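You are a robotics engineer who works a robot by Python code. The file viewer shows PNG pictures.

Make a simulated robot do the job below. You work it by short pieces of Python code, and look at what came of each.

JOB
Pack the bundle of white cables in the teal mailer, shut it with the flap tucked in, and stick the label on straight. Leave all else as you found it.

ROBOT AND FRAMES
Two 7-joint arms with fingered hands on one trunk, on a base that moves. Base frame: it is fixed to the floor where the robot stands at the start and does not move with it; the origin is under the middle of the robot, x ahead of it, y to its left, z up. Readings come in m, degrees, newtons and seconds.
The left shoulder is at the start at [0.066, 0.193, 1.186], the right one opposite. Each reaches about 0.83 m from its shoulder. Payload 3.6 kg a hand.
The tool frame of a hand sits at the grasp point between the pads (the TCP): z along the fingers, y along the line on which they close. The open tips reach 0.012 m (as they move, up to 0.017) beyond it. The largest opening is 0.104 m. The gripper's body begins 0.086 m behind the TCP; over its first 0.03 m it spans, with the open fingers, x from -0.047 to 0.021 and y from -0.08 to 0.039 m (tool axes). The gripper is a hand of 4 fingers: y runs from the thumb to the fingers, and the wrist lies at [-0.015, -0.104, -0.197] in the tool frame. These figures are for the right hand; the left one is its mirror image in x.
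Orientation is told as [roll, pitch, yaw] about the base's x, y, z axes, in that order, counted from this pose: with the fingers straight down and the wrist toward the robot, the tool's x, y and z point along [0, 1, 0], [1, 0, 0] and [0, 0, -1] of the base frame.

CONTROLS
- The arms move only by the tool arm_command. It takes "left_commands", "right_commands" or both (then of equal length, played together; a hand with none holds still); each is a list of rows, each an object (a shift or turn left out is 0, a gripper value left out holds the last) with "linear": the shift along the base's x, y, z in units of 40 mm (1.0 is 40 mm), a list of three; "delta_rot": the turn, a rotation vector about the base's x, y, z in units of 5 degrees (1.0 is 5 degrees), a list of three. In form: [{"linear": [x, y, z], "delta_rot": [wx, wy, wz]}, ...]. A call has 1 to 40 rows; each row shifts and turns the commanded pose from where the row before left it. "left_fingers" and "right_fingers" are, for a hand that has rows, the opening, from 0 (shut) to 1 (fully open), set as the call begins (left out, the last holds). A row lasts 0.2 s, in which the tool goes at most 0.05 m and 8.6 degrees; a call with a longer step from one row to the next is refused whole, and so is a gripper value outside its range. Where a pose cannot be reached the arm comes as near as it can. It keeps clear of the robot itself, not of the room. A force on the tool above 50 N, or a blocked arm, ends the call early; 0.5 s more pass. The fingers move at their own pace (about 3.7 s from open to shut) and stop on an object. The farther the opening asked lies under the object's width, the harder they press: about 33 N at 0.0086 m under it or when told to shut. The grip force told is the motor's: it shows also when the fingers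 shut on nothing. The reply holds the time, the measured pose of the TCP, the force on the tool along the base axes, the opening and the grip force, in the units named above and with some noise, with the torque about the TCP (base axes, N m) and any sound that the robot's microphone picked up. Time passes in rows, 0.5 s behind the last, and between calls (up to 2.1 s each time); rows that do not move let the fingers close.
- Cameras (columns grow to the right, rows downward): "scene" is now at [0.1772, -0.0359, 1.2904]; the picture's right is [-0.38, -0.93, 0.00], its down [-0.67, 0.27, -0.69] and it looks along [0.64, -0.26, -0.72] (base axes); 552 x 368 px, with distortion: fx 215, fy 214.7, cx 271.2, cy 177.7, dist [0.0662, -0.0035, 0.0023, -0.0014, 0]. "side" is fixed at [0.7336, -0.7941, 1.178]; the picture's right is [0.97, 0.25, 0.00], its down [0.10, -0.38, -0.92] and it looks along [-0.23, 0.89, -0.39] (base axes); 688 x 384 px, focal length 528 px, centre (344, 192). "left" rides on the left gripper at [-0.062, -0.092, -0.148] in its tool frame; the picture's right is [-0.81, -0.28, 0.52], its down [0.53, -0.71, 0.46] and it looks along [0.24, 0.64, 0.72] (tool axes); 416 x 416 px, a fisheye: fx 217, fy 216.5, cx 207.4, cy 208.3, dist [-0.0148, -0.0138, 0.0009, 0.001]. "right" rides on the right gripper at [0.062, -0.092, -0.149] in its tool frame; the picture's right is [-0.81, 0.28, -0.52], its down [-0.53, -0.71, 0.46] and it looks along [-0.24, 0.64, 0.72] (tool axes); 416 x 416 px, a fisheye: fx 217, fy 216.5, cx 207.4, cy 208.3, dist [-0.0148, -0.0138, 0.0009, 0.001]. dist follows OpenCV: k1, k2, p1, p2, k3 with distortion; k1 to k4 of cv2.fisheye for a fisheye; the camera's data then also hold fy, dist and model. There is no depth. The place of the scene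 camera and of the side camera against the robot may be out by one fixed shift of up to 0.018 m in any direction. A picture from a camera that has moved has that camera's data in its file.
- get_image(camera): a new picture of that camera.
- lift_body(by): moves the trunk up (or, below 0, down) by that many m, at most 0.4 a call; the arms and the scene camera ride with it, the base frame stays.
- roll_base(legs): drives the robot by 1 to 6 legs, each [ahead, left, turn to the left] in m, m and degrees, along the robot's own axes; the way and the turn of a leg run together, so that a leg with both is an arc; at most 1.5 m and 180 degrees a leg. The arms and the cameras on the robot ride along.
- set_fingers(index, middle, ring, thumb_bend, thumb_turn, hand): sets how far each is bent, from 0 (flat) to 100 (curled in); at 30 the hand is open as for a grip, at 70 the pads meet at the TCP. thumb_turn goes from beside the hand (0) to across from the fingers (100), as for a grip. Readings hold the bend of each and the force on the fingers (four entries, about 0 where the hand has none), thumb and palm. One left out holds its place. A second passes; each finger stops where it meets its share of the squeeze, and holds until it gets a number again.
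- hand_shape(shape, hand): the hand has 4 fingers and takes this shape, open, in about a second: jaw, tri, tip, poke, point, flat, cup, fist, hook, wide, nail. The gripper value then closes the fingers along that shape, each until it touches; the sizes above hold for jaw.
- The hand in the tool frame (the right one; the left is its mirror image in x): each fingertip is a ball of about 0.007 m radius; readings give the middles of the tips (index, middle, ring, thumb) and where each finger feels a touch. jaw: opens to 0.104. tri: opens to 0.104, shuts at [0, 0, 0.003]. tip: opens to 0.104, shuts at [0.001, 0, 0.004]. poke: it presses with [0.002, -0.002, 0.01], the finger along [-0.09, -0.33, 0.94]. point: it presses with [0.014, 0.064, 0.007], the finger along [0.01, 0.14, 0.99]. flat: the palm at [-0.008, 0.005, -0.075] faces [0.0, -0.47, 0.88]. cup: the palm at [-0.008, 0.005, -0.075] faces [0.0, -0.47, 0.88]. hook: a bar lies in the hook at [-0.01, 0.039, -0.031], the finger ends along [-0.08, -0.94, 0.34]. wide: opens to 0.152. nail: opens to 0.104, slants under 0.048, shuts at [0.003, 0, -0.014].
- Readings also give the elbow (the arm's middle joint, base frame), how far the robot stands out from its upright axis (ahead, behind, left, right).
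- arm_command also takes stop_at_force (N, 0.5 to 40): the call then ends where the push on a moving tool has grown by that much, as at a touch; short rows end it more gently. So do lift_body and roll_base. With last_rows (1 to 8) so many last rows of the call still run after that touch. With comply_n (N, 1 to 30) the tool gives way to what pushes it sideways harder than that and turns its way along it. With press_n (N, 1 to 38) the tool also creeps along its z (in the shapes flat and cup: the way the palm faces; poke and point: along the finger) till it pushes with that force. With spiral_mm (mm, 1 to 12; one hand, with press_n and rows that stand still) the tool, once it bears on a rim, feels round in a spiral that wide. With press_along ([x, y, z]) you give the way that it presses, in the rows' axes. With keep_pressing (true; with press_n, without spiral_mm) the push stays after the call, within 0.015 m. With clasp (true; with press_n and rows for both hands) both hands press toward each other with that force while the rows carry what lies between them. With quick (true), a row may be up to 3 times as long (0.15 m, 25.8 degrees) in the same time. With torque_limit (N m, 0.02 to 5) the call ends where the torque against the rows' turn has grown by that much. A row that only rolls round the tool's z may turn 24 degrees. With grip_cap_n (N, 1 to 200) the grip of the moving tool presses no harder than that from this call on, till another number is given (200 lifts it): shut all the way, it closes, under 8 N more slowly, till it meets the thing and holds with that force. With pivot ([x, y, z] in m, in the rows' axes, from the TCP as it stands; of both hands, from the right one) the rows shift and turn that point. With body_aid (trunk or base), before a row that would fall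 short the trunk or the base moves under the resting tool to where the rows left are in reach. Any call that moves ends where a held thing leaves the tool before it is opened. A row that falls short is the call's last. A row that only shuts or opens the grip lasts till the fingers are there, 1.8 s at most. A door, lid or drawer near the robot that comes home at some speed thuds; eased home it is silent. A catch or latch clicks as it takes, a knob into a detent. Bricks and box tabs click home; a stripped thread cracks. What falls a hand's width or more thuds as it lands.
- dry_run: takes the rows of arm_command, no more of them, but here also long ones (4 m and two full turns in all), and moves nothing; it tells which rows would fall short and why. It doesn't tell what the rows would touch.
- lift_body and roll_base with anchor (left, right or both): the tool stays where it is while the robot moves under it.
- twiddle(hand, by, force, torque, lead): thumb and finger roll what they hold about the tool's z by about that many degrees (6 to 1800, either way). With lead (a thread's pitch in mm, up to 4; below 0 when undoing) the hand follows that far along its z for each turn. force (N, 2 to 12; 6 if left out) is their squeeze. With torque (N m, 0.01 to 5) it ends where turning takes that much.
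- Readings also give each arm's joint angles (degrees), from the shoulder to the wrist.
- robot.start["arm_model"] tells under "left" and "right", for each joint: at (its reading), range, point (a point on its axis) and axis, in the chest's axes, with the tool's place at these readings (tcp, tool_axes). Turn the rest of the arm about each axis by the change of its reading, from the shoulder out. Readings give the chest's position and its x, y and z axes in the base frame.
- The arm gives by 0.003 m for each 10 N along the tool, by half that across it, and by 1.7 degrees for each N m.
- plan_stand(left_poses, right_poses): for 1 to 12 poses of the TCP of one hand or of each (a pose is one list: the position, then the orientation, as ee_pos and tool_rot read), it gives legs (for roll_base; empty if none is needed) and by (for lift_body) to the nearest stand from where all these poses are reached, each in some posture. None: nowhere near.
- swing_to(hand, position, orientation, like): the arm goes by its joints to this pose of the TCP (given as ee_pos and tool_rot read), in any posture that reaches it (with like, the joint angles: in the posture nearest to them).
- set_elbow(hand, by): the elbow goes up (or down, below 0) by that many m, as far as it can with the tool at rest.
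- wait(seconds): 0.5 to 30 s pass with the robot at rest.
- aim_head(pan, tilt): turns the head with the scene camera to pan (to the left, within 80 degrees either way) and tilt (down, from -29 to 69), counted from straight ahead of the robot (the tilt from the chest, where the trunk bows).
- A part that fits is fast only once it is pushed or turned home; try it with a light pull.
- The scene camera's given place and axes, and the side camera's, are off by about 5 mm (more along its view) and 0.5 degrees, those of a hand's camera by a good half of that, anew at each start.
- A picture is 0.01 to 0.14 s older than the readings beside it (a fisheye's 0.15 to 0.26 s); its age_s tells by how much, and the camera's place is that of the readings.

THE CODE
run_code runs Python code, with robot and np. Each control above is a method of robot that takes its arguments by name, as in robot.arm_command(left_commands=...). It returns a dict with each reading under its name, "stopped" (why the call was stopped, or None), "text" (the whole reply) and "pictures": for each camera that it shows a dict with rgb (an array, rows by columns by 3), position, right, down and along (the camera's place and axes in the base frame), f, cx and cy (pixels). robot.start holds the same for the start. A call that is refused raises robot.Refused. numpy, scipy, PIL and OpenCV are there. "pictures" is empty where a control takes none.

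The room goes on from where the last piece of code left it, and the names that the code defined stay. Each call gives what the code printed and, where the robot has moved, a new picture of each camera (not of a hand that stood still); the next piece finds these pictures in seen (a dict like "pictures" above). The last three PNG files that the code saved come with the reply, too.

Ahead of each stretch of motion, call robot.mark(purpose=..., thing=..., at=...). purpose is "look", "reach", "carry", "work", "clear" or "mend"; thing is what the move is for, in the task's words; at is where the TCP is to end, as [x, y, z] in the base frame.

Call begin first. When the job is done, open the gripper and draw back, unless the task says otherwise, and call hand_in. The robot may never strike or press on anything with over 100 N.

Request:
begin()

```text
The code runs in /workdir/runs/start0.
time_s: 0.0
left_ee_pos: [0.5806, 0.1397, 1.001]
left_tool_rot: [-0.1, 0.1, 0.0]
left_contact_force: [0.8, 0.2, 0.4]
left_ft_torque: [0.0, -0.01, 0.04]
left_width: 0.1039
left_gripper_force: 0.2
left_shape: jaw
left_bend: [30.0, 30.0, 30.0, 30.0, 97.0]
left_finger forces: [0.0, 0.0, 0.1, 0.0, 0.1, 0.1]
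left_fingertips: [[-0.0065, 0.0582, 0.0031], [0.011, 0.0591, 0.0039], [0.0281, 0.0606, 0.0002], [0.0, -0.0592, 0.0028]]
left_joint angles: [71.4, 13.0, -18.5, 105.3, 15.5, -108.0, 22.1]
left_elbow: [0.2994, 0.2529, 0.986]
right_ee_pos: [0.3728, -0.3124, 0.9662]
right_tool_rot: [0.0, 0.0, 0.1]
right_contact_force: [-0.8, -0.3, 0.2]
right_ft_torque: [0.0, 0.01, 0.02]
right_width: 0.1038
right_gripper_force: 0.0
right_shape: jaw
right_bend: [30.0, 30.0, 30.0, 30.0, 97.0]
right_finger forces: [0.0, 0.0, 0.0, 0.1, 0.0, 0.1]
right_fingertips: [[0.0065, 0.0573, 0.0028], [-0.0102, 0.0587, 0.0037], [-0.0283, 0.0597, 0.0002], [-0.0002, -0.0592, 0.001]]
right_joint angles: [31.8, 119.6, -27.1, 143.6, 46.4, -35.3, 78.4]
right_elbow: [0.078, -0.4714, 1.3294]
trunk travel left (down, up): [-0.419, 0.117]
robot x, y, heading: [0.0024, -0.0044, -0.1]
stands out: [0.656, 0.26, 0.317, 0.549]
chest position: [0.0485, -0.0003, 1.1951]
chest axes: [[0.894, 0.0, -0.448], [0.0, 1.0, 0.0], [0.448, 0.0, 0.894]]
head pan, tilt: [-22.2, 46.3]
at 0 s; pictures: scene, right, left, side
```

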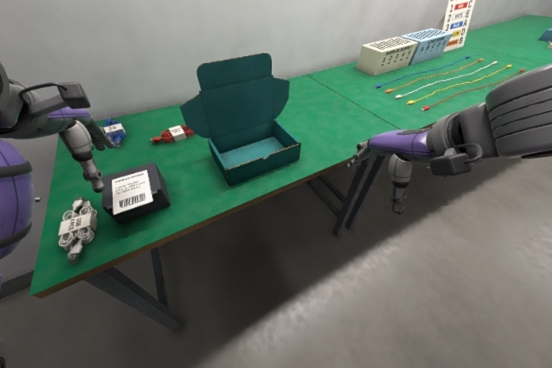

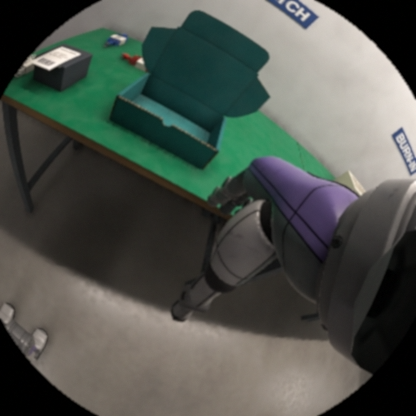

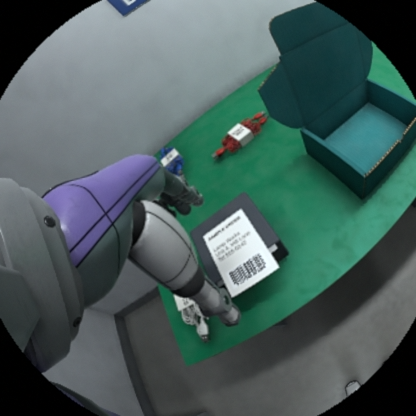

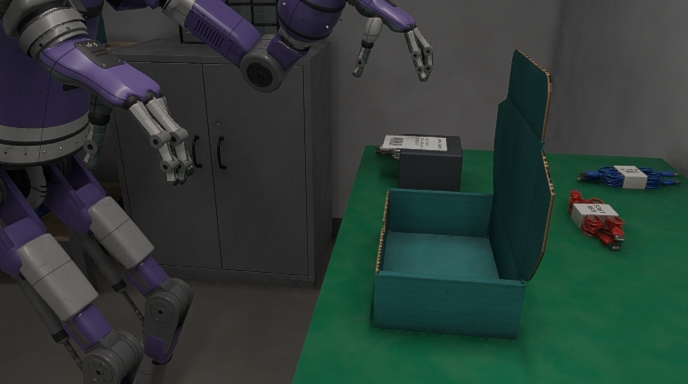

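```python
import numpy as np, cv2, os
from PIL import Image
print(robot.start.keys())
P=robot.start['pictures']
for k,v in P.items():
    print(k,{a:(b if a!='rgb' else b.shape) for a,b in v.items()})
def save(pic,name,scale=3,crop=None):
    im=Image.fromarray(np.asarray(pic['rgb']).astype(np.uint8))
    if crop: im=im.crop(crop)
    im=im.resize((int(im.width*scale),int(im.height*scale)),Image.BICUBIC); im.save(name)
save(P['scene'],'a.png',4,(0,30,330,310))
save(P['side'],'b.png',3,(300,20,688,384))
save(P['left'],'c.png',3)
print(robot.start['arm_model'])
print(os.getcwd())
```

```text
dict_keys(['stopped', 'text', 'time_s', 'left_ee_pos', 'left_tool_rot', 'left_contact_force', 'left_ft_torque', 'left_width', 'left_gripper_force', 'left_shape', 'left_bend', 'left_finger forces', 'left_fingertips', 'left_joint angles', 'left_elbow', 'right_ee_pos', 'right_tool_rot', 'right_contact_force', 'right_ft_torque', 'right_width', 'right_gripper_force', 'right_shape', 'right_bend', 'right_finger forces', 'right_fingertips', 'right_joint angles', 'right_elbow', 'trunk travel left (down, up)', 'robot x, y, heading', 'stands out', 'chest position', 'chest axes', 'head pan, tilt', 'pictures', 'arm_model'])
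scene {'position': array([ 0.1772, -0.0359,  1.2904]), 'right': array([-0.3774, -0.9261,  0.    ]), 'down': array([-0.6696,  0.2729, -0.6908]), 'along': array([ 0.6397, -0.2607, -0.723 ]), 'f': 215.0, 'cx': 271.2, 'cy': 177.7, 'fy': 214.7, 'dist': array([ 0.0662, -0.0035,  0.0023, -0.0014,  0.    ]), 'model': 'radial', 'age_s': 0.039, 'rgb': (368, 552, 3)}
right {'position': array([ 0.279 , -0.2518,  1.1153]), 'right': array([ 0.2763, -0.8109,  0.5159]), 'down': array([-0.7132, -0.5327, -0.4555]), 'along': array([ 0.6442, -0.242 , -0.7255]), 'f': 217.0, 'cx': 207.4, 'cy': 208.3, 'fy': 216.5, 'dist': array([-0.0148, -0.0138,  0.0009,  0.001 ]), 'model': 'fisheye', 'age_s': 0.179, 'rgb': (416, 416, 3)}
left {'position': array([0.4863, 0.0768, 1.1495]), 'right': array([-0.2743, -0.8111, -0.5166]), 'down': array([-0.7136,  0.5318, -0.456 ]), 'along': array([ 0.6446,  0.2436, -0.7246]), 'f': 217.0, 'cx': 207.4, 'cy': 208.3, 'fy': 216.5, 'dist': array([-0.0148, -0.0138,  0.0009,  0.001 ]), 'model': 'fisheye', 'age_s': 0.173, 'rgb': (416, 416, 3)}
side {'position': array([ 0.7336, -0.7941,  1.178 ]), 'right': array([0.9685, 0.249 , 0.    ]), 'down': array([ 0.0964, -0.375 , -0.922 ]), 'along': array([-0.2296,  0.893 , -0.3872]), 'f': 527.5, 'cx': 344.0, 'cy': 192.0, 'age_s': 0.029, 'rgb': (384, 688, 3)}
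{'left': {'at': [71.36, 12.96, -18.52, 105.27, 15.47, -108.03, 22.1], 'range': [[-66.0, 170.0], [-23.0, 147.0], [-147.0, 147.0], [2.0, 144.0], [-164.0, 164.0], [-115.0, 115.0], [-172.0, 172.0]], 'point': [[0.02, 0.1246, 0.0], [0.02, 0.1926, 0.0], [0.1064, 0.2136, -0.0292], [0.3189, 0.2536, -0.0717], [0.3583, 0.2245, 0.0117], [0.3807, 0.1545, 0.1932], [0.4299, 0.1545, 0.1688]], 'axis': [[0.0, -1.0, 0.0], [0.3196, 0.0, 0.9475], [-0.9234, -0.2243, 0.3115], [0.1, -0.924, -0.369], [-0.1143, 0.3577, -0.9268], [-0.1672, -0.9266, -0.337], [-0.8958, 0.0, 0.4445]], 'slides': [False, False, False, False, False, False, False], 'tcp': [0.5624, 0.1395, 0.0637], 'tool_axes': [[0.0, 1.0, 0.0], [0.8941, 0.0, 0.4479], [0.4479, 0.0, -0.8941]]}, 'right': {'at': [31.84, 119.58, -27.13, 143.56, 46.35, -35.3, 78.38], 'range': [[-66.0, 170.0], [-23.0, 147.0], [-147.0, 147.0], [2.0, 144.0], [-164.0, 164.0], [-115.0, 115.0], [-172.0, 172.0]], 'point': [[0.02, -0.1246, 0.0], [0.02, -0.1926, 0.0], [-0.0044, -0.274, 0.0392], [-0.0331, -0.4705, 0.1347], [0.0572, -0.4387, 0.1212], [0.2105, -0.3279, 0.0706], [0.2597, -0.3279, 0.0461]], 'axis': [[0.0, -1.0, 0.0], [-0.8496, 0.0, -0.5275], [-0.2604, -0.8697, 0.4193], [-0.0208, 0.4393, 0.8981], [0.7828, 0.566, -0.2587], [0.4357, -0.2016, 0.8772], [0.8956, 0.0, -0.4448]], 'slides': [False, False, False, False, False, False, False], 'tcp': [0.3922, -0.3128, -0.0591], 'tool_axes': [[0.0001, 1.0, 0.0002], [0.8942, -0.0001, 0.4476], [0.4476, 0.0001, -0.8942]]}}
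/workdir/runs/start0
at 0 s; pictures: a.png, b.png, c.png
```

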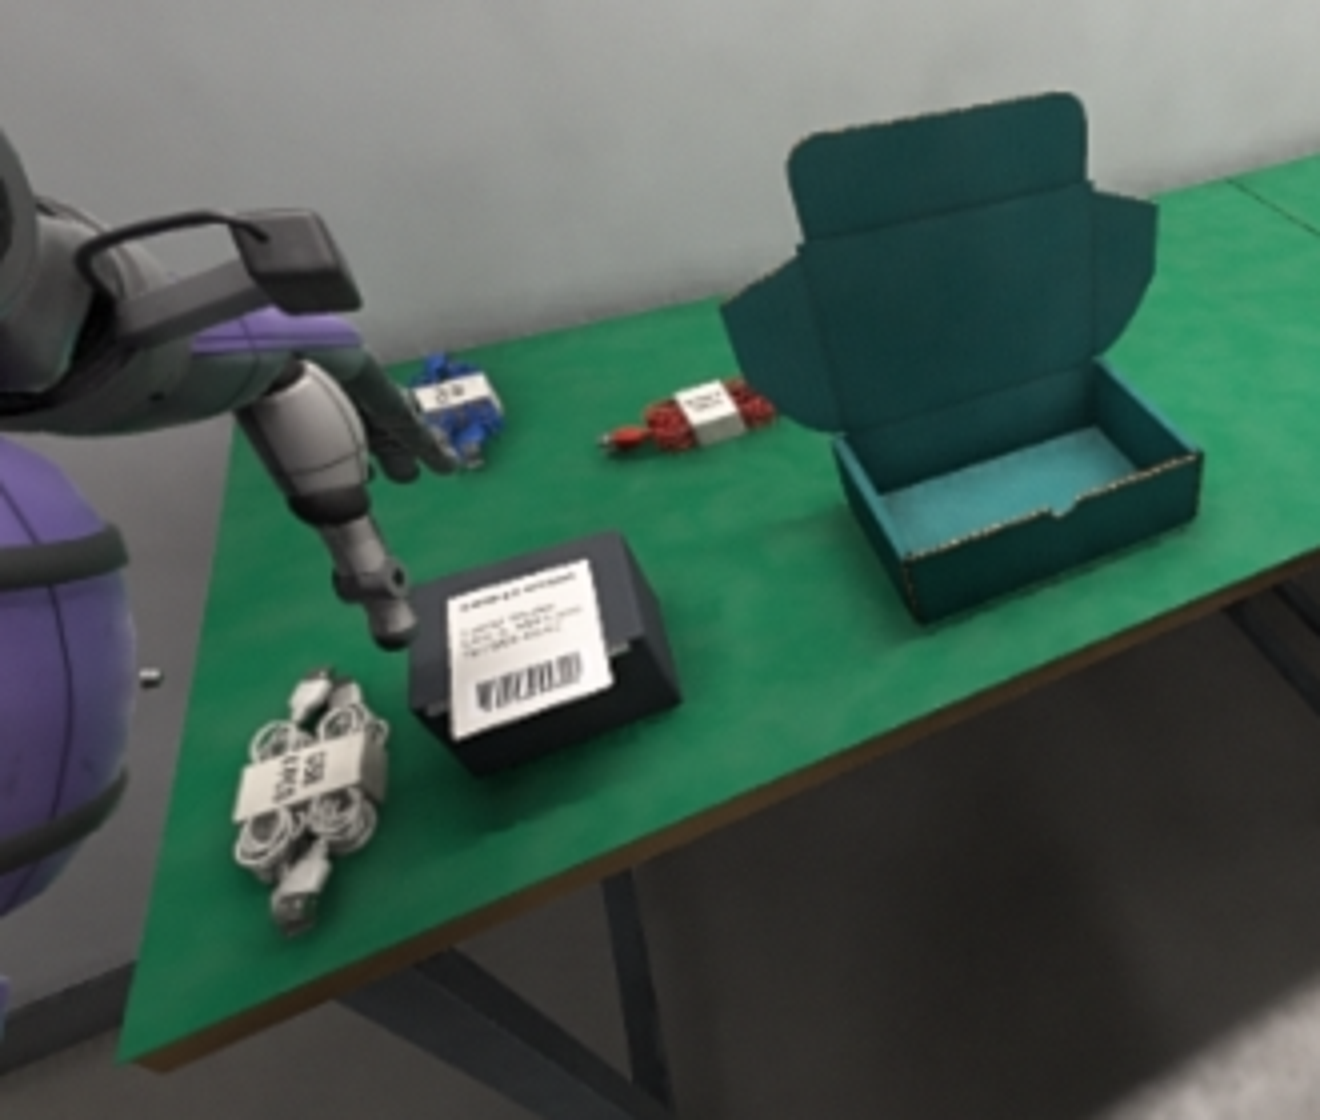

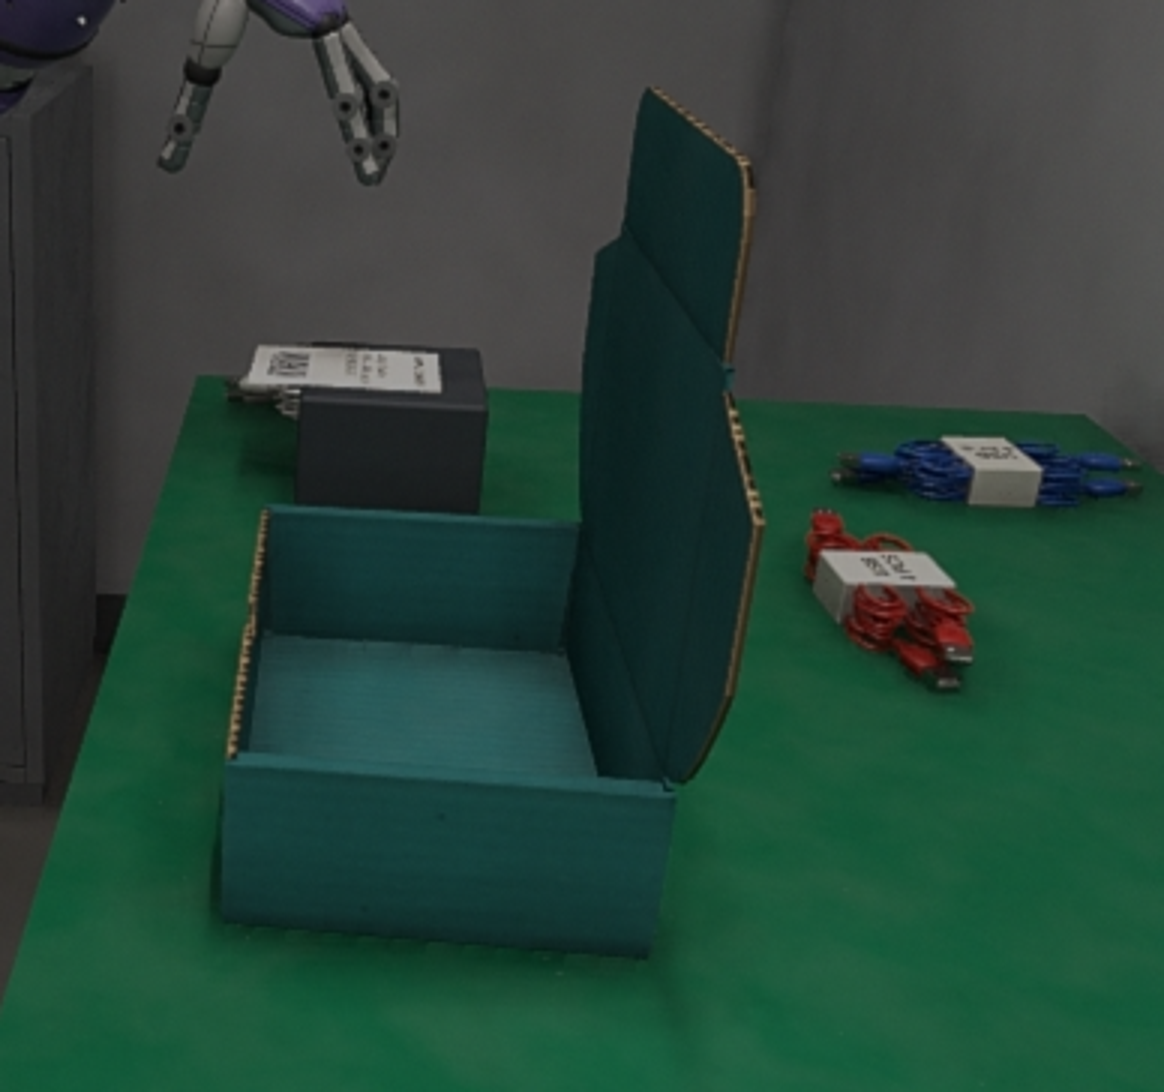

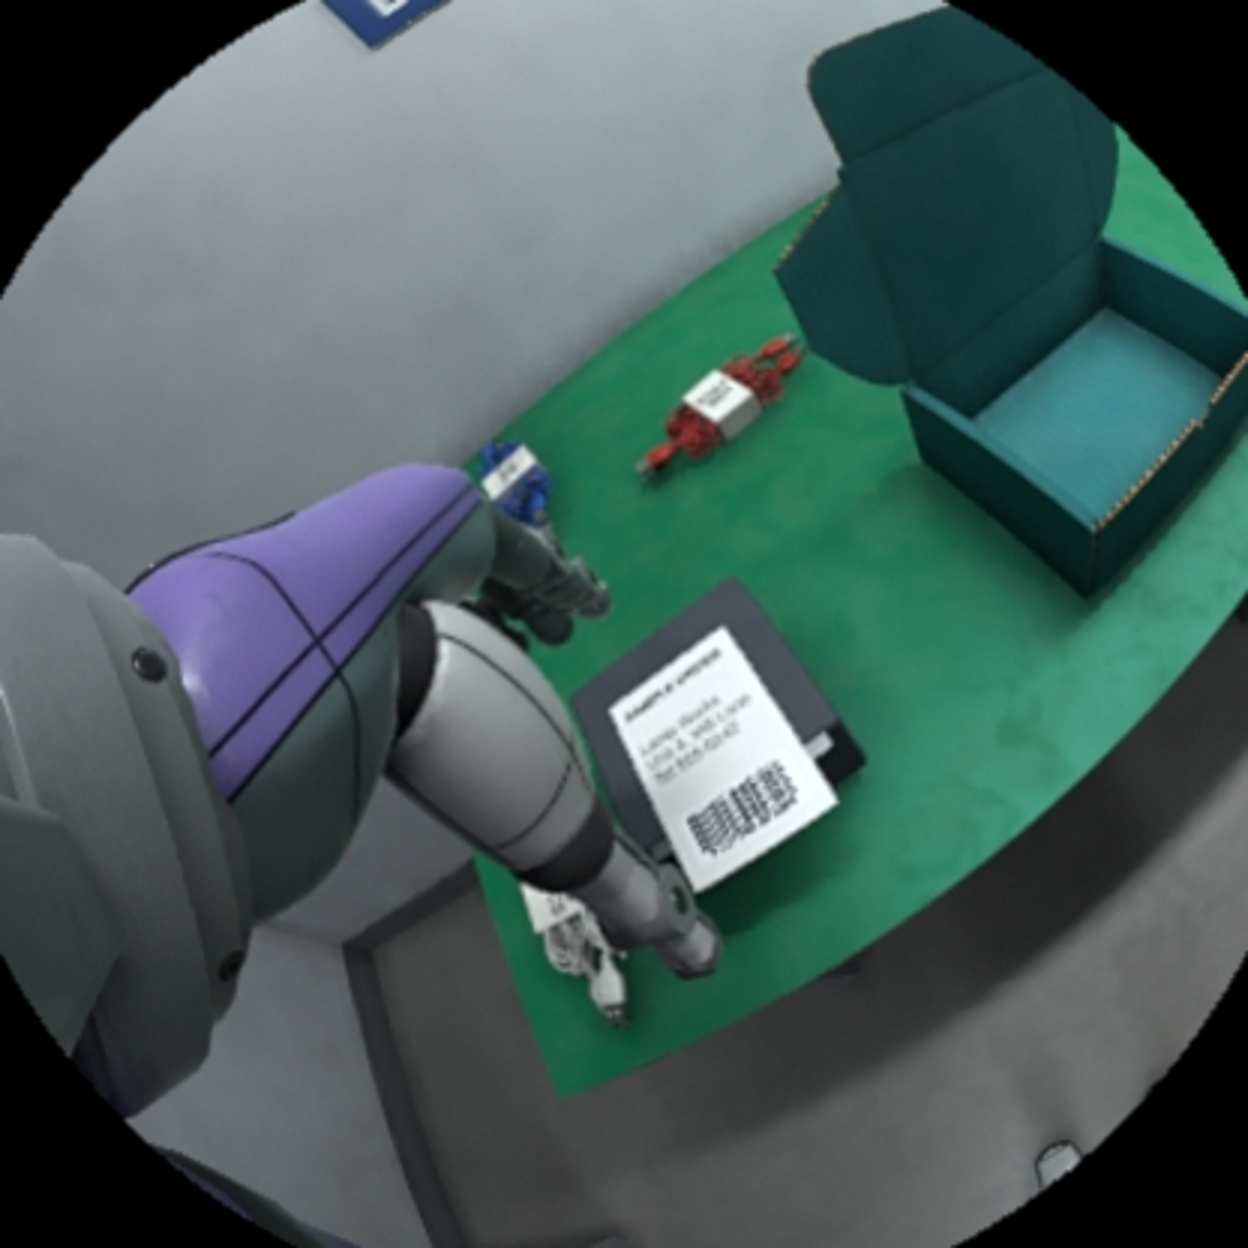

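```python
from scipy.spatial.transform import Rotation as Rot
from scipy.optimize import least_squares
from PIL import ImageDraw
def K_(p): return np.array([[p['f'],0,p['cx']],[0,p.get('fy',p['f']),p['cy']],[0,0,1.]])
def Rm(p):
    M=np.array([p['right'],p['down'],p['along']],float); U,_,Vt=np.linalg.svd(M); return U@Vt
def ray(p,uv):
    uv=np.array(uv,float).reshape(-1,1,2); m=p.get('model')
    if m=='fisheye': n=cv2.fisheye.undistortPoints(uv,K_(p),np.array(p['dist'],float))
    elif m: n=cv2.undistortPoints(uv,K_(p),np.array(p['dist'],float))
    else: n=cv2.undistortPoints(uv,K_(p),None)
    n=n.reshape(-1,2); d=np.c_[n,np.ones(len(n))]@Rm(p); d/=np.linalg.norm(d,axis=1)[:,None]
    return d[0] if len(d)==1 else d
def proj(p,X):
    X=np.array(X,float).reshape(-1,3); c=(X-p['position'])@Rm(p).T; m=p.get('model'); K=K_(p)
    if m=='fisheye':
        r=np.hypot(c[:,0],c[:,1])+1e-12; th=np.arctan2(r,c[:,2]); k=p['dist']
        td=th*(1+k[0]*th**2+k[1]*th**4+k[2]*th**6+k[3]*th**8)
        uv=np.c_[K[0,0]*td*c[:,0]/r+K[0,2],K[1,1]*td*c[:,1]/r+K[1,2]]
    else:
        uv=cv2.projectPoints(c,np.zeros(3),np.zeros(3),K,np.array(p['dist'],float) if m else None)[0].reshape(-1,2)
    return uv[0] if len(uv)==1 else uv
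def tri(obs):
    A=np.zeros((3,3));b=np.zeros(3)
    for p,uv in obs:
        d=ray(p,uv);M=np.eye(3)-np.outer(d,d);A+=M;b+=M@p['position']
    X=np.linalg.solve(A,b)
    return X,[np.round(proj(p,X)-uv,1) for p,uv in obs]
def onz(p,uv,z):
    d=ray(p,uv); return p['position']+d*(z-p['position'][2])/d[2]
def grab(cam,n=4):
    ps=[robot.get_image(camera=cam)['pictures'][cam] for _ in range(n)]
    p=dict(ps[-1]); p['rgb']=np.mean([q['rgb'].astype(float) for q in ps],0)
    for k in ('position','right','down','along'): p[k]=np.mean([q[k] for q in ps],0)
    return p
def zoom(pic,name,crop=None,scale=4,gamma=1.0,grid=20,pts=None,lines=None):
    a=np.asarray(pic['rgb']).astype(float)
    a=(255*(a/255)**gamma).clip(0,255).astype(np.uint8)
    if crop is None: crop=(0,0,a.shape[1],a.shape[0])
    im=Image.fromarray(a).crop(crop); im=im.resize((int(im.width*scale),int(im.height*scale)),Image.BICUBIC)
    d=ImageDraw.Draw(im)
    f=lambda u,v:((u+.5-crop[0])*scale,(v+.5-crop[1])*scale)
    if grid:
        for u in range((crop[0]//grid+1)*grid,crop[2],grid):
            x,_=f(u,0); d.line([(x,0),(x,8)],fill=(255,255,0)); d.text((x+2,8),str(u),fill=(255,255,0))
            for v in range((crop[1]//grid+1)*grid,crop[3],grid):
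                x,y=f(u,v); d.line([(x-2,y),(x+2,y)],fill=(255,255,0)); d.line([(x,y-2),(x,y+2)],fill=(255,255,0))
        for v in range((crop[1]//grid+1)*grid,crop[3],grid):
            _,y=f(0,v); d.text((2,y-4),str(v),fill=(255,255,0))
    if pts is not None:
        for X in pts:
            x,y=f(*proj(pic,X)); d.ellipse([x-3,y-3,x+3,y+3],outline=(255,0,0))
    if lines is not None:
        for L in lines:
            L=np.array(L); Q=np.vstack([np.linspace(L[i],L[i+1],8) for i in range(len(L)-1)])
            d.line([f(*q) for q in proj(pic,Q)],fill=(255,60,60),width=1)
    im.save(name)
P0={c:grab(c) for c in ('scene','side','left','right')}
for c in P0: print(c,P0[c]['position'],P0[c]['along'])
zoom(P0['scene'],'a.png',(170,45,315,195),8,0.6,10)
zoom(P0['side'],'b.png',(360,40,570,345),4,0.6,20)
zoom(P0['right'],'c.png',(20,0,280,180),5,0.6,10)
```

```text
scene [ 0.1772 -0.0359  1.2904] [ 0.6397 -0.2607 -0.723 ]
side [ 0.7336 -0.7941  1.178 ] [-0.2296  0.893  -0.3872]
left [0.4863 0.0768 1.1495] [ 0.6446  0.2436 -0.7246]
right [ 0.279  -0.2518  1.1153] [ 0.6442 -0.242  -0.7255]
at 0 s; pictures: a.png, b.png, c.png
```

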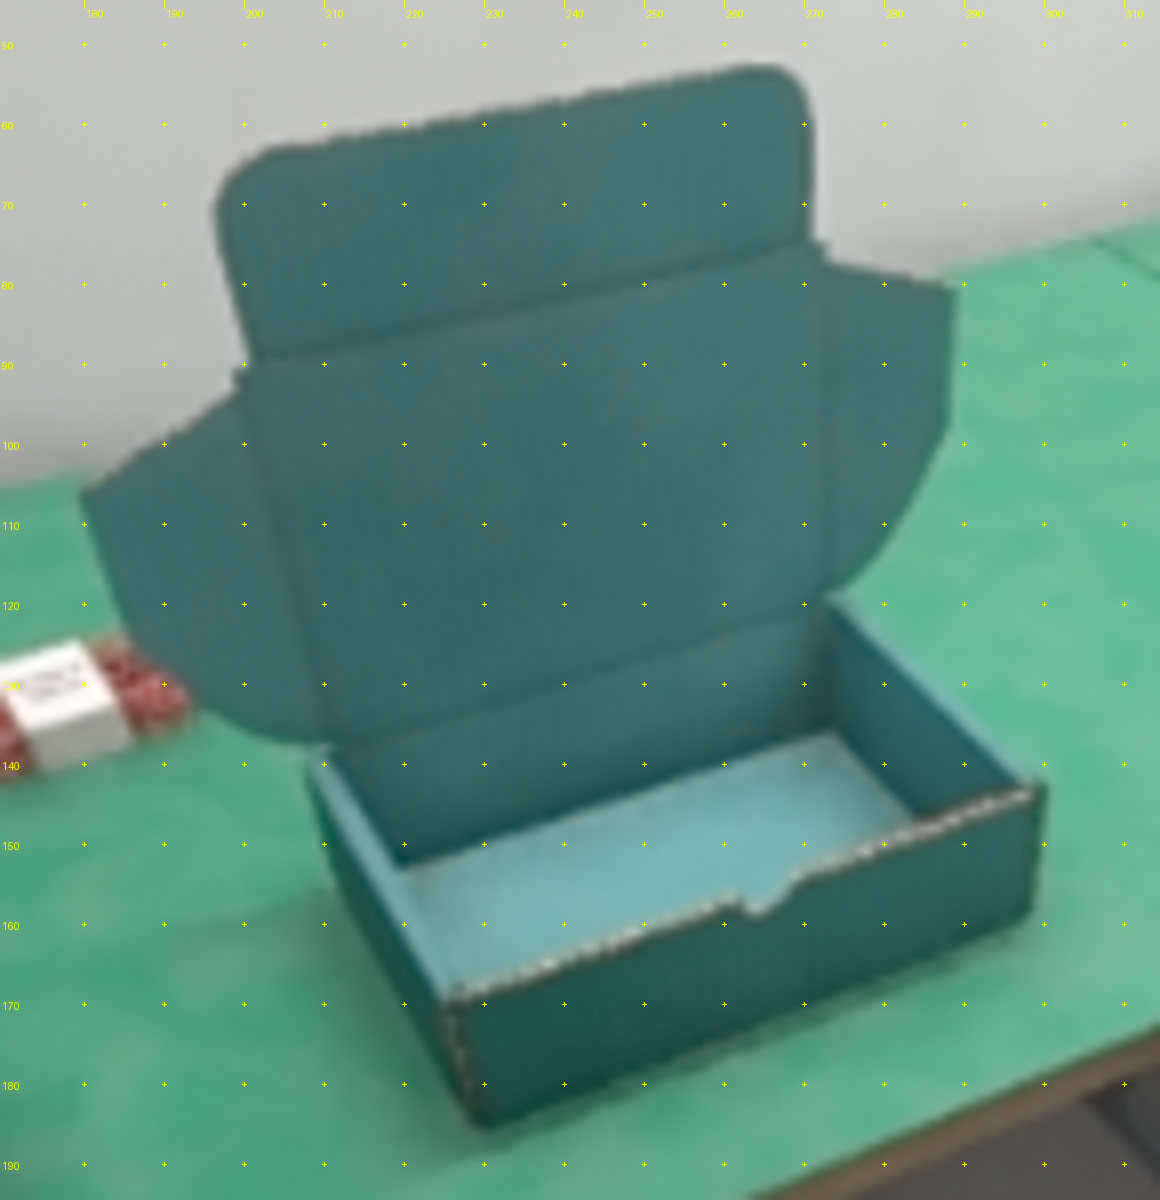

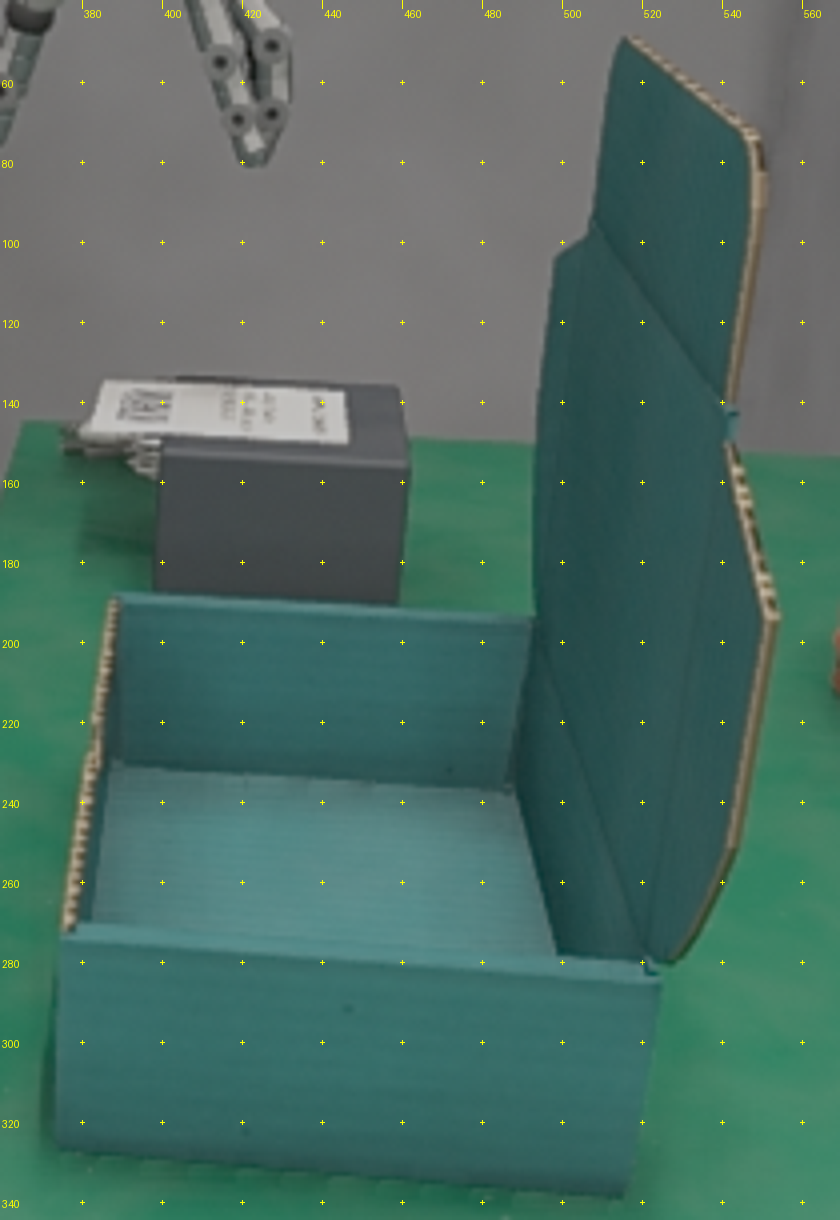

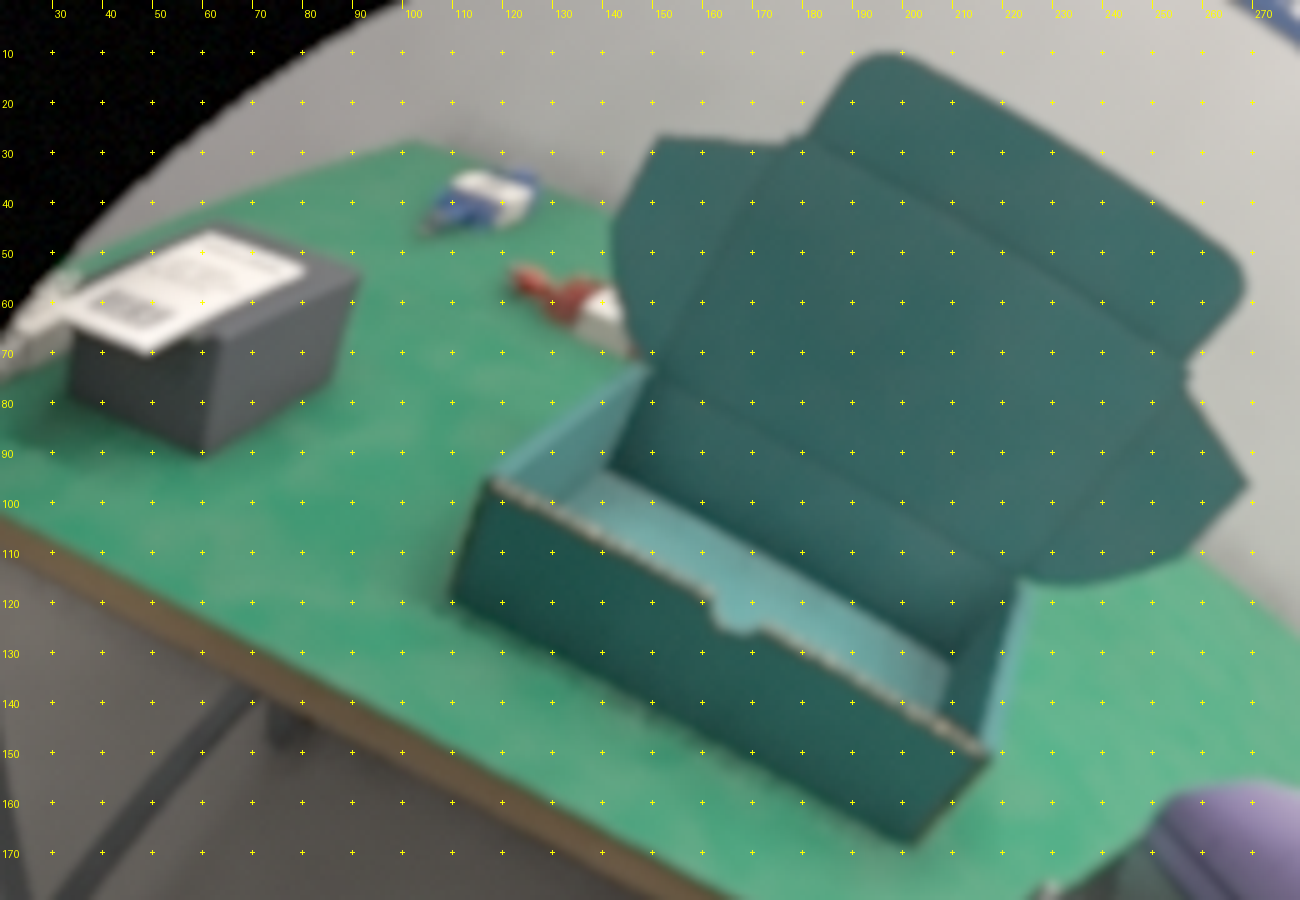

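```python
zoom(P0['left'],'a.png',(250,0,416,210),6,0.6,10)
zoom(P0['left'],'b.png',(150,180,310,380),6,0.8,10)
zoom(P0['scene'],'c.png',(25,150,185,305),8,0.8,10)
```

```text
at 0 s; pictures: a.png, b.png, c.png
```

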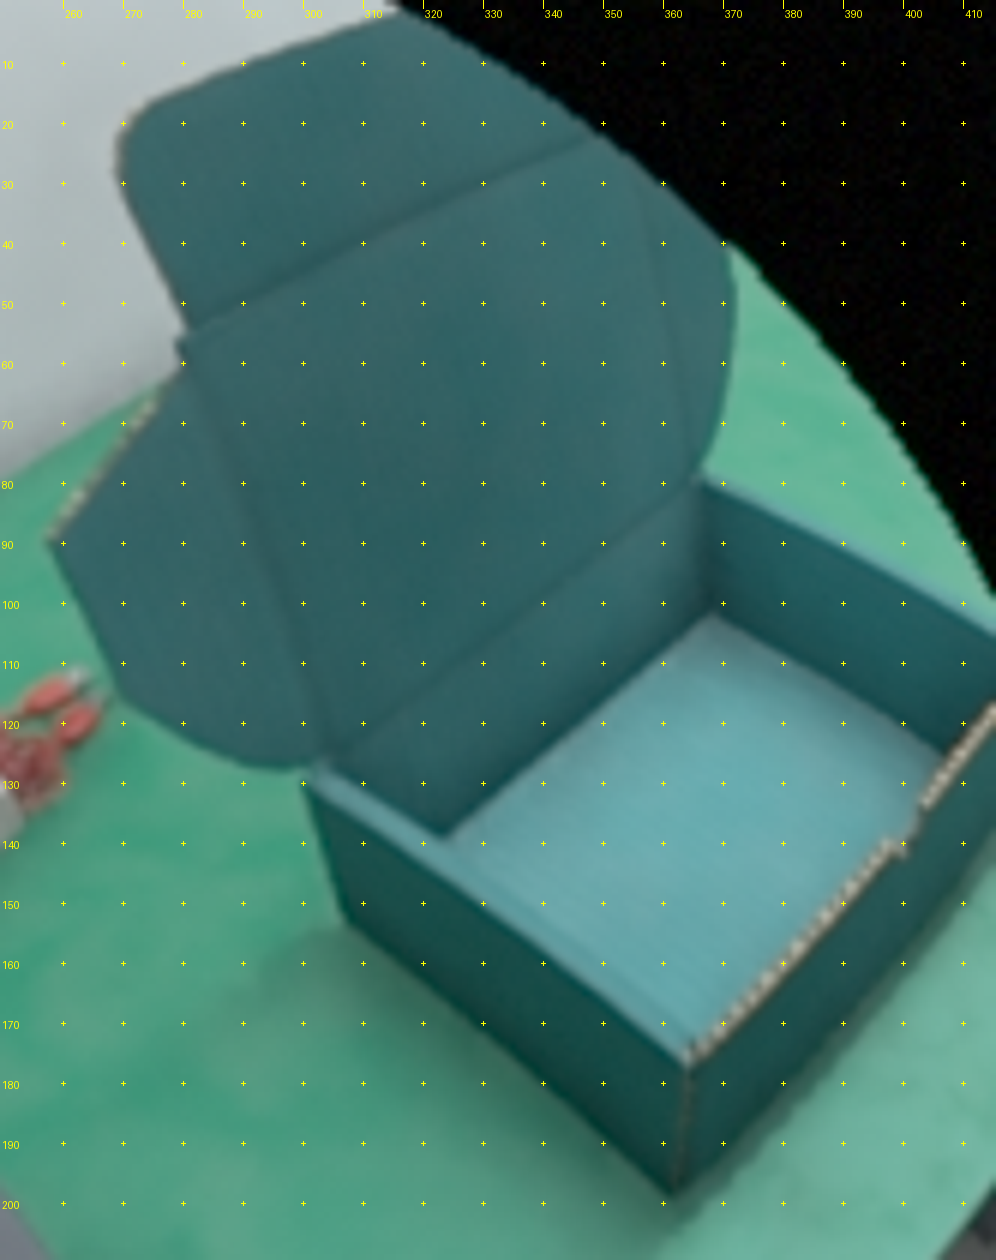

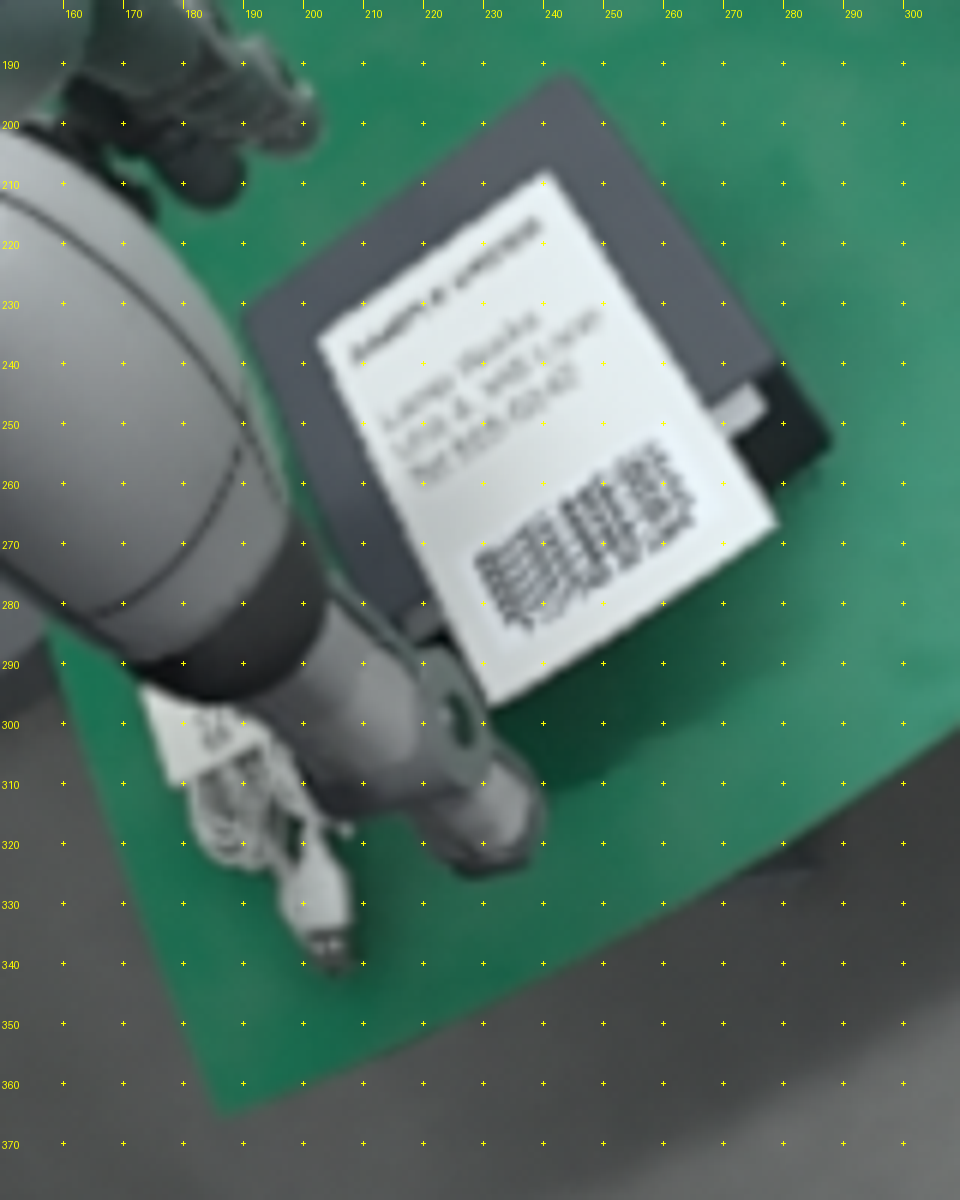

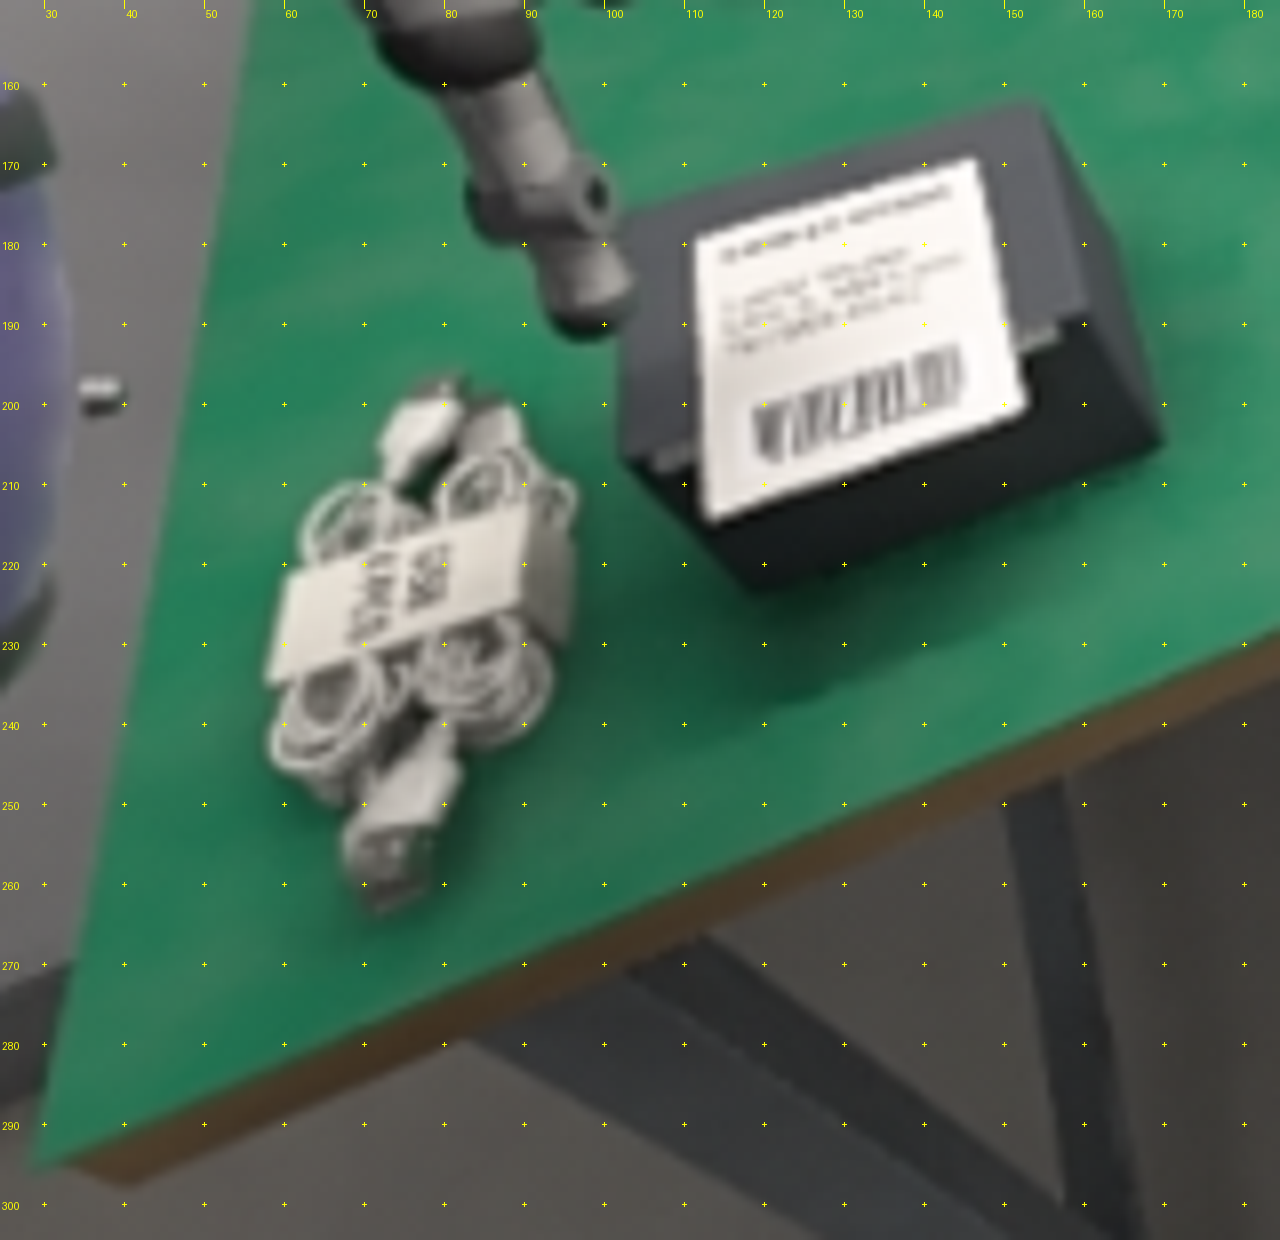

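```python
OB={
'FLT':dict(scene=(225.1,169.3),right=(117.1,95.5),left=(363.8,177.2),side=(387,188.3)),
'FRT':dict(scene=(300.3,142.8),right=(217.9,150.9),side=(375,273.8)),
'FLB':dict(scene=(230,185.8),right=(109.5,119.5),left=(362.2,199.2)),
'FRB':dict(scene=(298.4,158.5),right=(201.9,169.1),side=(373.8,326.5)),
'BLT':dict(scene=(207.6,139.3),right=(147.1,72.5),left=(300,129.8)),
'BRT':dict(scene=(275.3,118.5),right=(226.1,117.1),side=(524.8,285)),
'iBL':dict(scene=(219.5,153.3),right=(140.9,93.5),left=(323.3,139.2),side=(488,237.8)),
'iBR':dict(scene=(273.3,135.9),right=(209.5,132.1),left=(368.2,101.8)),
'wL1':dict(scene=(179.5,106.3),right=(151.3,26.5),left=(257.3,89.7),side=(498.3,103.8)),
'wR1':dict(scene=(289,80.8),right=(269.7,96.5),side=(551,193.8)),
'wR2':dict(scene=(288,98),right=(257.1,110.7),side=(542.5,252)),
'wL2':dict(right=(141.9,43.9),left=(269.8,116)),
'fL':dict(scene=(200.9,90),right=(180.5,26.7),left=(280.8,54.8),side=(508,95)),
'fR':dict(scene=(271,74.5),right=(256.7,71.9),side=(541.3,140.8)),
'lFL':dict(scene=(111.5,179.3),right=(61.7,45.7),left=(202.3,236.2),side=(446,137.3)),
'lFR':dict(scene=(146.4,169.1),right=(80.9,53.7),left=(240.7,208.2),side=(446.8,150.3)),
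'lNR':dict(scene=(152.9,200.4),right=(48.7,69.9),left=(279.3,266.7),side=(381.5,147.8)),
'lNL':dict(scene=(112.5,214.9),left=(231.5,297.5),side=(385.5,134.5)),
'dFR':dict(scene=(154.5,161.8),right=(91.7,54.5),left=(243.8,191.2),side=(462,155.8)),
'dNR':dict(scene=(160.8,188.3),right=(63.3,67.5),left=(279.2,239),side=(399.5,152.5)),
'dNRb':dict(scene=(170,204.9),right=(60.5,91.1),left=(288.2,253.3)),
'dFL':dict(left=(189.5,232),side=(459.3,136)),
'tab':dict(scene=(28.3,295.3),left=(186.5,365.3)),
'band':dict(scene=(57.6,235.3),left=(178,310.5)),
}
cams=['scene','side','left','right']
def adj(p,d):
    q=dict(p); R=Rot.from_rotvec(d[3:]).as_matrix(); q['position']=p['position']+d[:3]
    for k in('right','down','along'): q[k]=R@p[k]
    return q
names=list(OB)
X0=np.array([tri([(P0[c],uv) for c,uv in OB[n].items()])[0] for n in names])
def res(v):
    D=v[:24].reshape(4,6);X=v[24:].reshape(-1,3);r=[]
    C={c:adj(P0[c],D[i]) for i,c in enumerate(cams)}
    for j,n in enumerate(names):
        for c,uv in OB[n].items(): r+=list((proj(C[c],X[j])-uv)/0.6)
    for i,c in enumerate(cams):
        s=(0.011,0.5) if i<2 else (0.002,0.25)
        r+=list(D[i,:3]/s[0])+list(np.degrees(D[i,3:])/s[1])
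    return np.array(r)
S=least_squares(res,np.r_[np.zeros(24),X0.ravel()],loss='soft_l1')
D=S.x[:24].reshape(4,6);XX=dict(zip(names,S.x[24:].reshape(-1,3)))
np.set_printoptions(precision=4,suppress=True,linewidth=150)
for i,c in enumerate(cams): print(c,D[i,:3],np.degrees(D[i,3:]))
C0={c:adj(P0[c],D[i]) for i,c in enumerate(cams)}
for n in names: print(n,XX[n],[np.round(proj(C0[c],XX[n])-uv,1) for c,uv in OB[n].items()])
R0=np.array([[0,1,0],[1,0,0],[0,0,-1.]]).T
def Rtool(rpy): return Rot.from_euler('xyz',rpy,degrees=True).as_matrix()@R0
def rpy_of(R): return Rot.from_matrix(R@R0.T).as_euler('xyz',degrees=True)
def tips(r,h): return np.array(r[h+'_ee_pos'])+np.array(r[h+'_fingertips'])@Rtool(r[h+'_tool_rot']).T
T=np.vstack([tips(robot.start,'left'),tips(robot.start,'right')])
zoom(C0['side'],'a.png',(60,0,460,220),3,0.7,20,pts=T)
zoom(C0['scene'],'b.png',(40,80,460,240),3,0.7,20,pts=T)
```

```text
scene [ 0.0103  0.0038 -0.0181] [ 0.3603 -0.0501  0.1769]
side [ 0.0057  0.0017 -0.0092] [-0.0741 -0.2214  0.0968]
left [ 0.001  -0.0004 -0.0014] [0.0775 0.0138 0.0503]
right [-0.0017  0.0003  0.0033] [-0.0386 -0.0606 -0.0249]
FLT [ 0.6204 -0.0716  0.8673] [array([0.4, 0.4]), array([-0.9, -0.6]), array([ 0.2, -0.3]), array([0.2, 0.2])]
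FRT [ 0.6502 -0.3119  0.8675] [array([-0.3, -0.1]), array([ 0.1, -0.1]), array([-0.1,  0.1])]
FLB [ 0.6206 -0.0738  0.7997] [array([-0.1,  0.3]), array([-0.3,  0.1]), array([ 0. , -0.5])]
FRB [ 0.6512 -0.3129  0.7999] [array([-0.1,  0.5]), array([0.2, 0.3]), array([ 0.1, -0.1])]
BLT [ 0.7751 -0.0533  0.8668] [array([0.1, 0.1]), array([-0.2,  0. ]), array([-0.1, -0.2])]
BRT [ 0.805  -0.2935  0.8677] [array([-0.2,  0.3]), array([0.3, 0.2]), array([ 0. , -0.1])]
iBL [ 0.7723 -0.0807  0.8099] [array([ 0.5, -1.3]), array([5.6, 0.8]), array([-6.7,  4.4]), array([-0.2, -0.2])]
iBR [ 0.7965 -0.283   0.8041] [array([-0.1,  0.1]), array([ 0.1, -0. ]), array([0., 0.])]
wL1 [ 0.7676 -0.0071  0.9899] [array([-0. , -0.1]), array([-0.2, -0.5]), array([0.3, 0.1]), array([0.1, 0.1])]
wR1 [ 0.8081 -0.3401  0.9897] [array([-0.4, -0.5]), array([ 0.3, -0.7]), array([-0.1,  0.3])]
wR2 [ 0.8091 -0.3422  0.9338] [array([ 0.2, -0.5]), array([-0.5,  0.3]), array([ 0., -0.])]
wL2 [ 0.7692 -0.0066  0.9352] [array([ 0.1, -0. ]), array([0., 0.])]
fL [ 0.7763 -0.0712  1.0178] [array([0.4, 0.2]), array([-0.4,  0.1]), array([0.2, 0.2]), array([ 0.3, -0.6])]
fR [ 0.8011 -0.2775  1.0185] [array([-0.1,  0.1]), array([0.1, 0.1]), array([ 0. , -0.1])]
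lFL [0.6861 0.1948 0.8739] [array([-0., -0.]), array([-0.3,  0.7]), array([-0. , -0.2]), array([ 0. , -0.2])]
lFR [0.6935 0.1174 0.873 ] [array([0.3, 0.2]), array([-0.1, -0. ]), array([-0.2, -0.1]), array([ 0. , -0.1])]
lNR [0.5781 0.1059 0.8716] [array([0.1, 0.3]), array([-0.1, -0. ]), array([ 0. , -0.1]), array([ 0.2, -0.1])]
lNL [0.5703 0.1838 0.8726] [array([ 0.1, -0.4]), array([-0.3,  0.1]), array([-0.3,  0.3])]
dFR [0.7209 0.0996 0.8705] [array([-0.3, -0. ]), array([ 0.6, -0.5]), array([0.1, 0.2]), array([-0.1,  0.2])]
dNR [0.6133 0.0888 0.8706] [array([-0.2, -0.2]), array([ 1. , -0.3]), array([0.1, 0.4]), array([-0.1,  0.2])]
dNRb [0.6141 0.0898 0.8015] [array([-0.,  0.]), array([-0.3,  0. ]), array([ 0. , -0.2])]
dFL [0.7099 0.2167 0.8714] [array([-0.1, -0.1]), array([-0.1,  0.1])]
tab [0.4971 0.3451 0.7979] [array([0., 0.]), array([-0.,  0.])]
band [0.6039 0.3123 0.8218] [array([-0.2, -0. ]), array([ 0.3, -0.1])]
at 0 s; pictures: a.png, b.png
```

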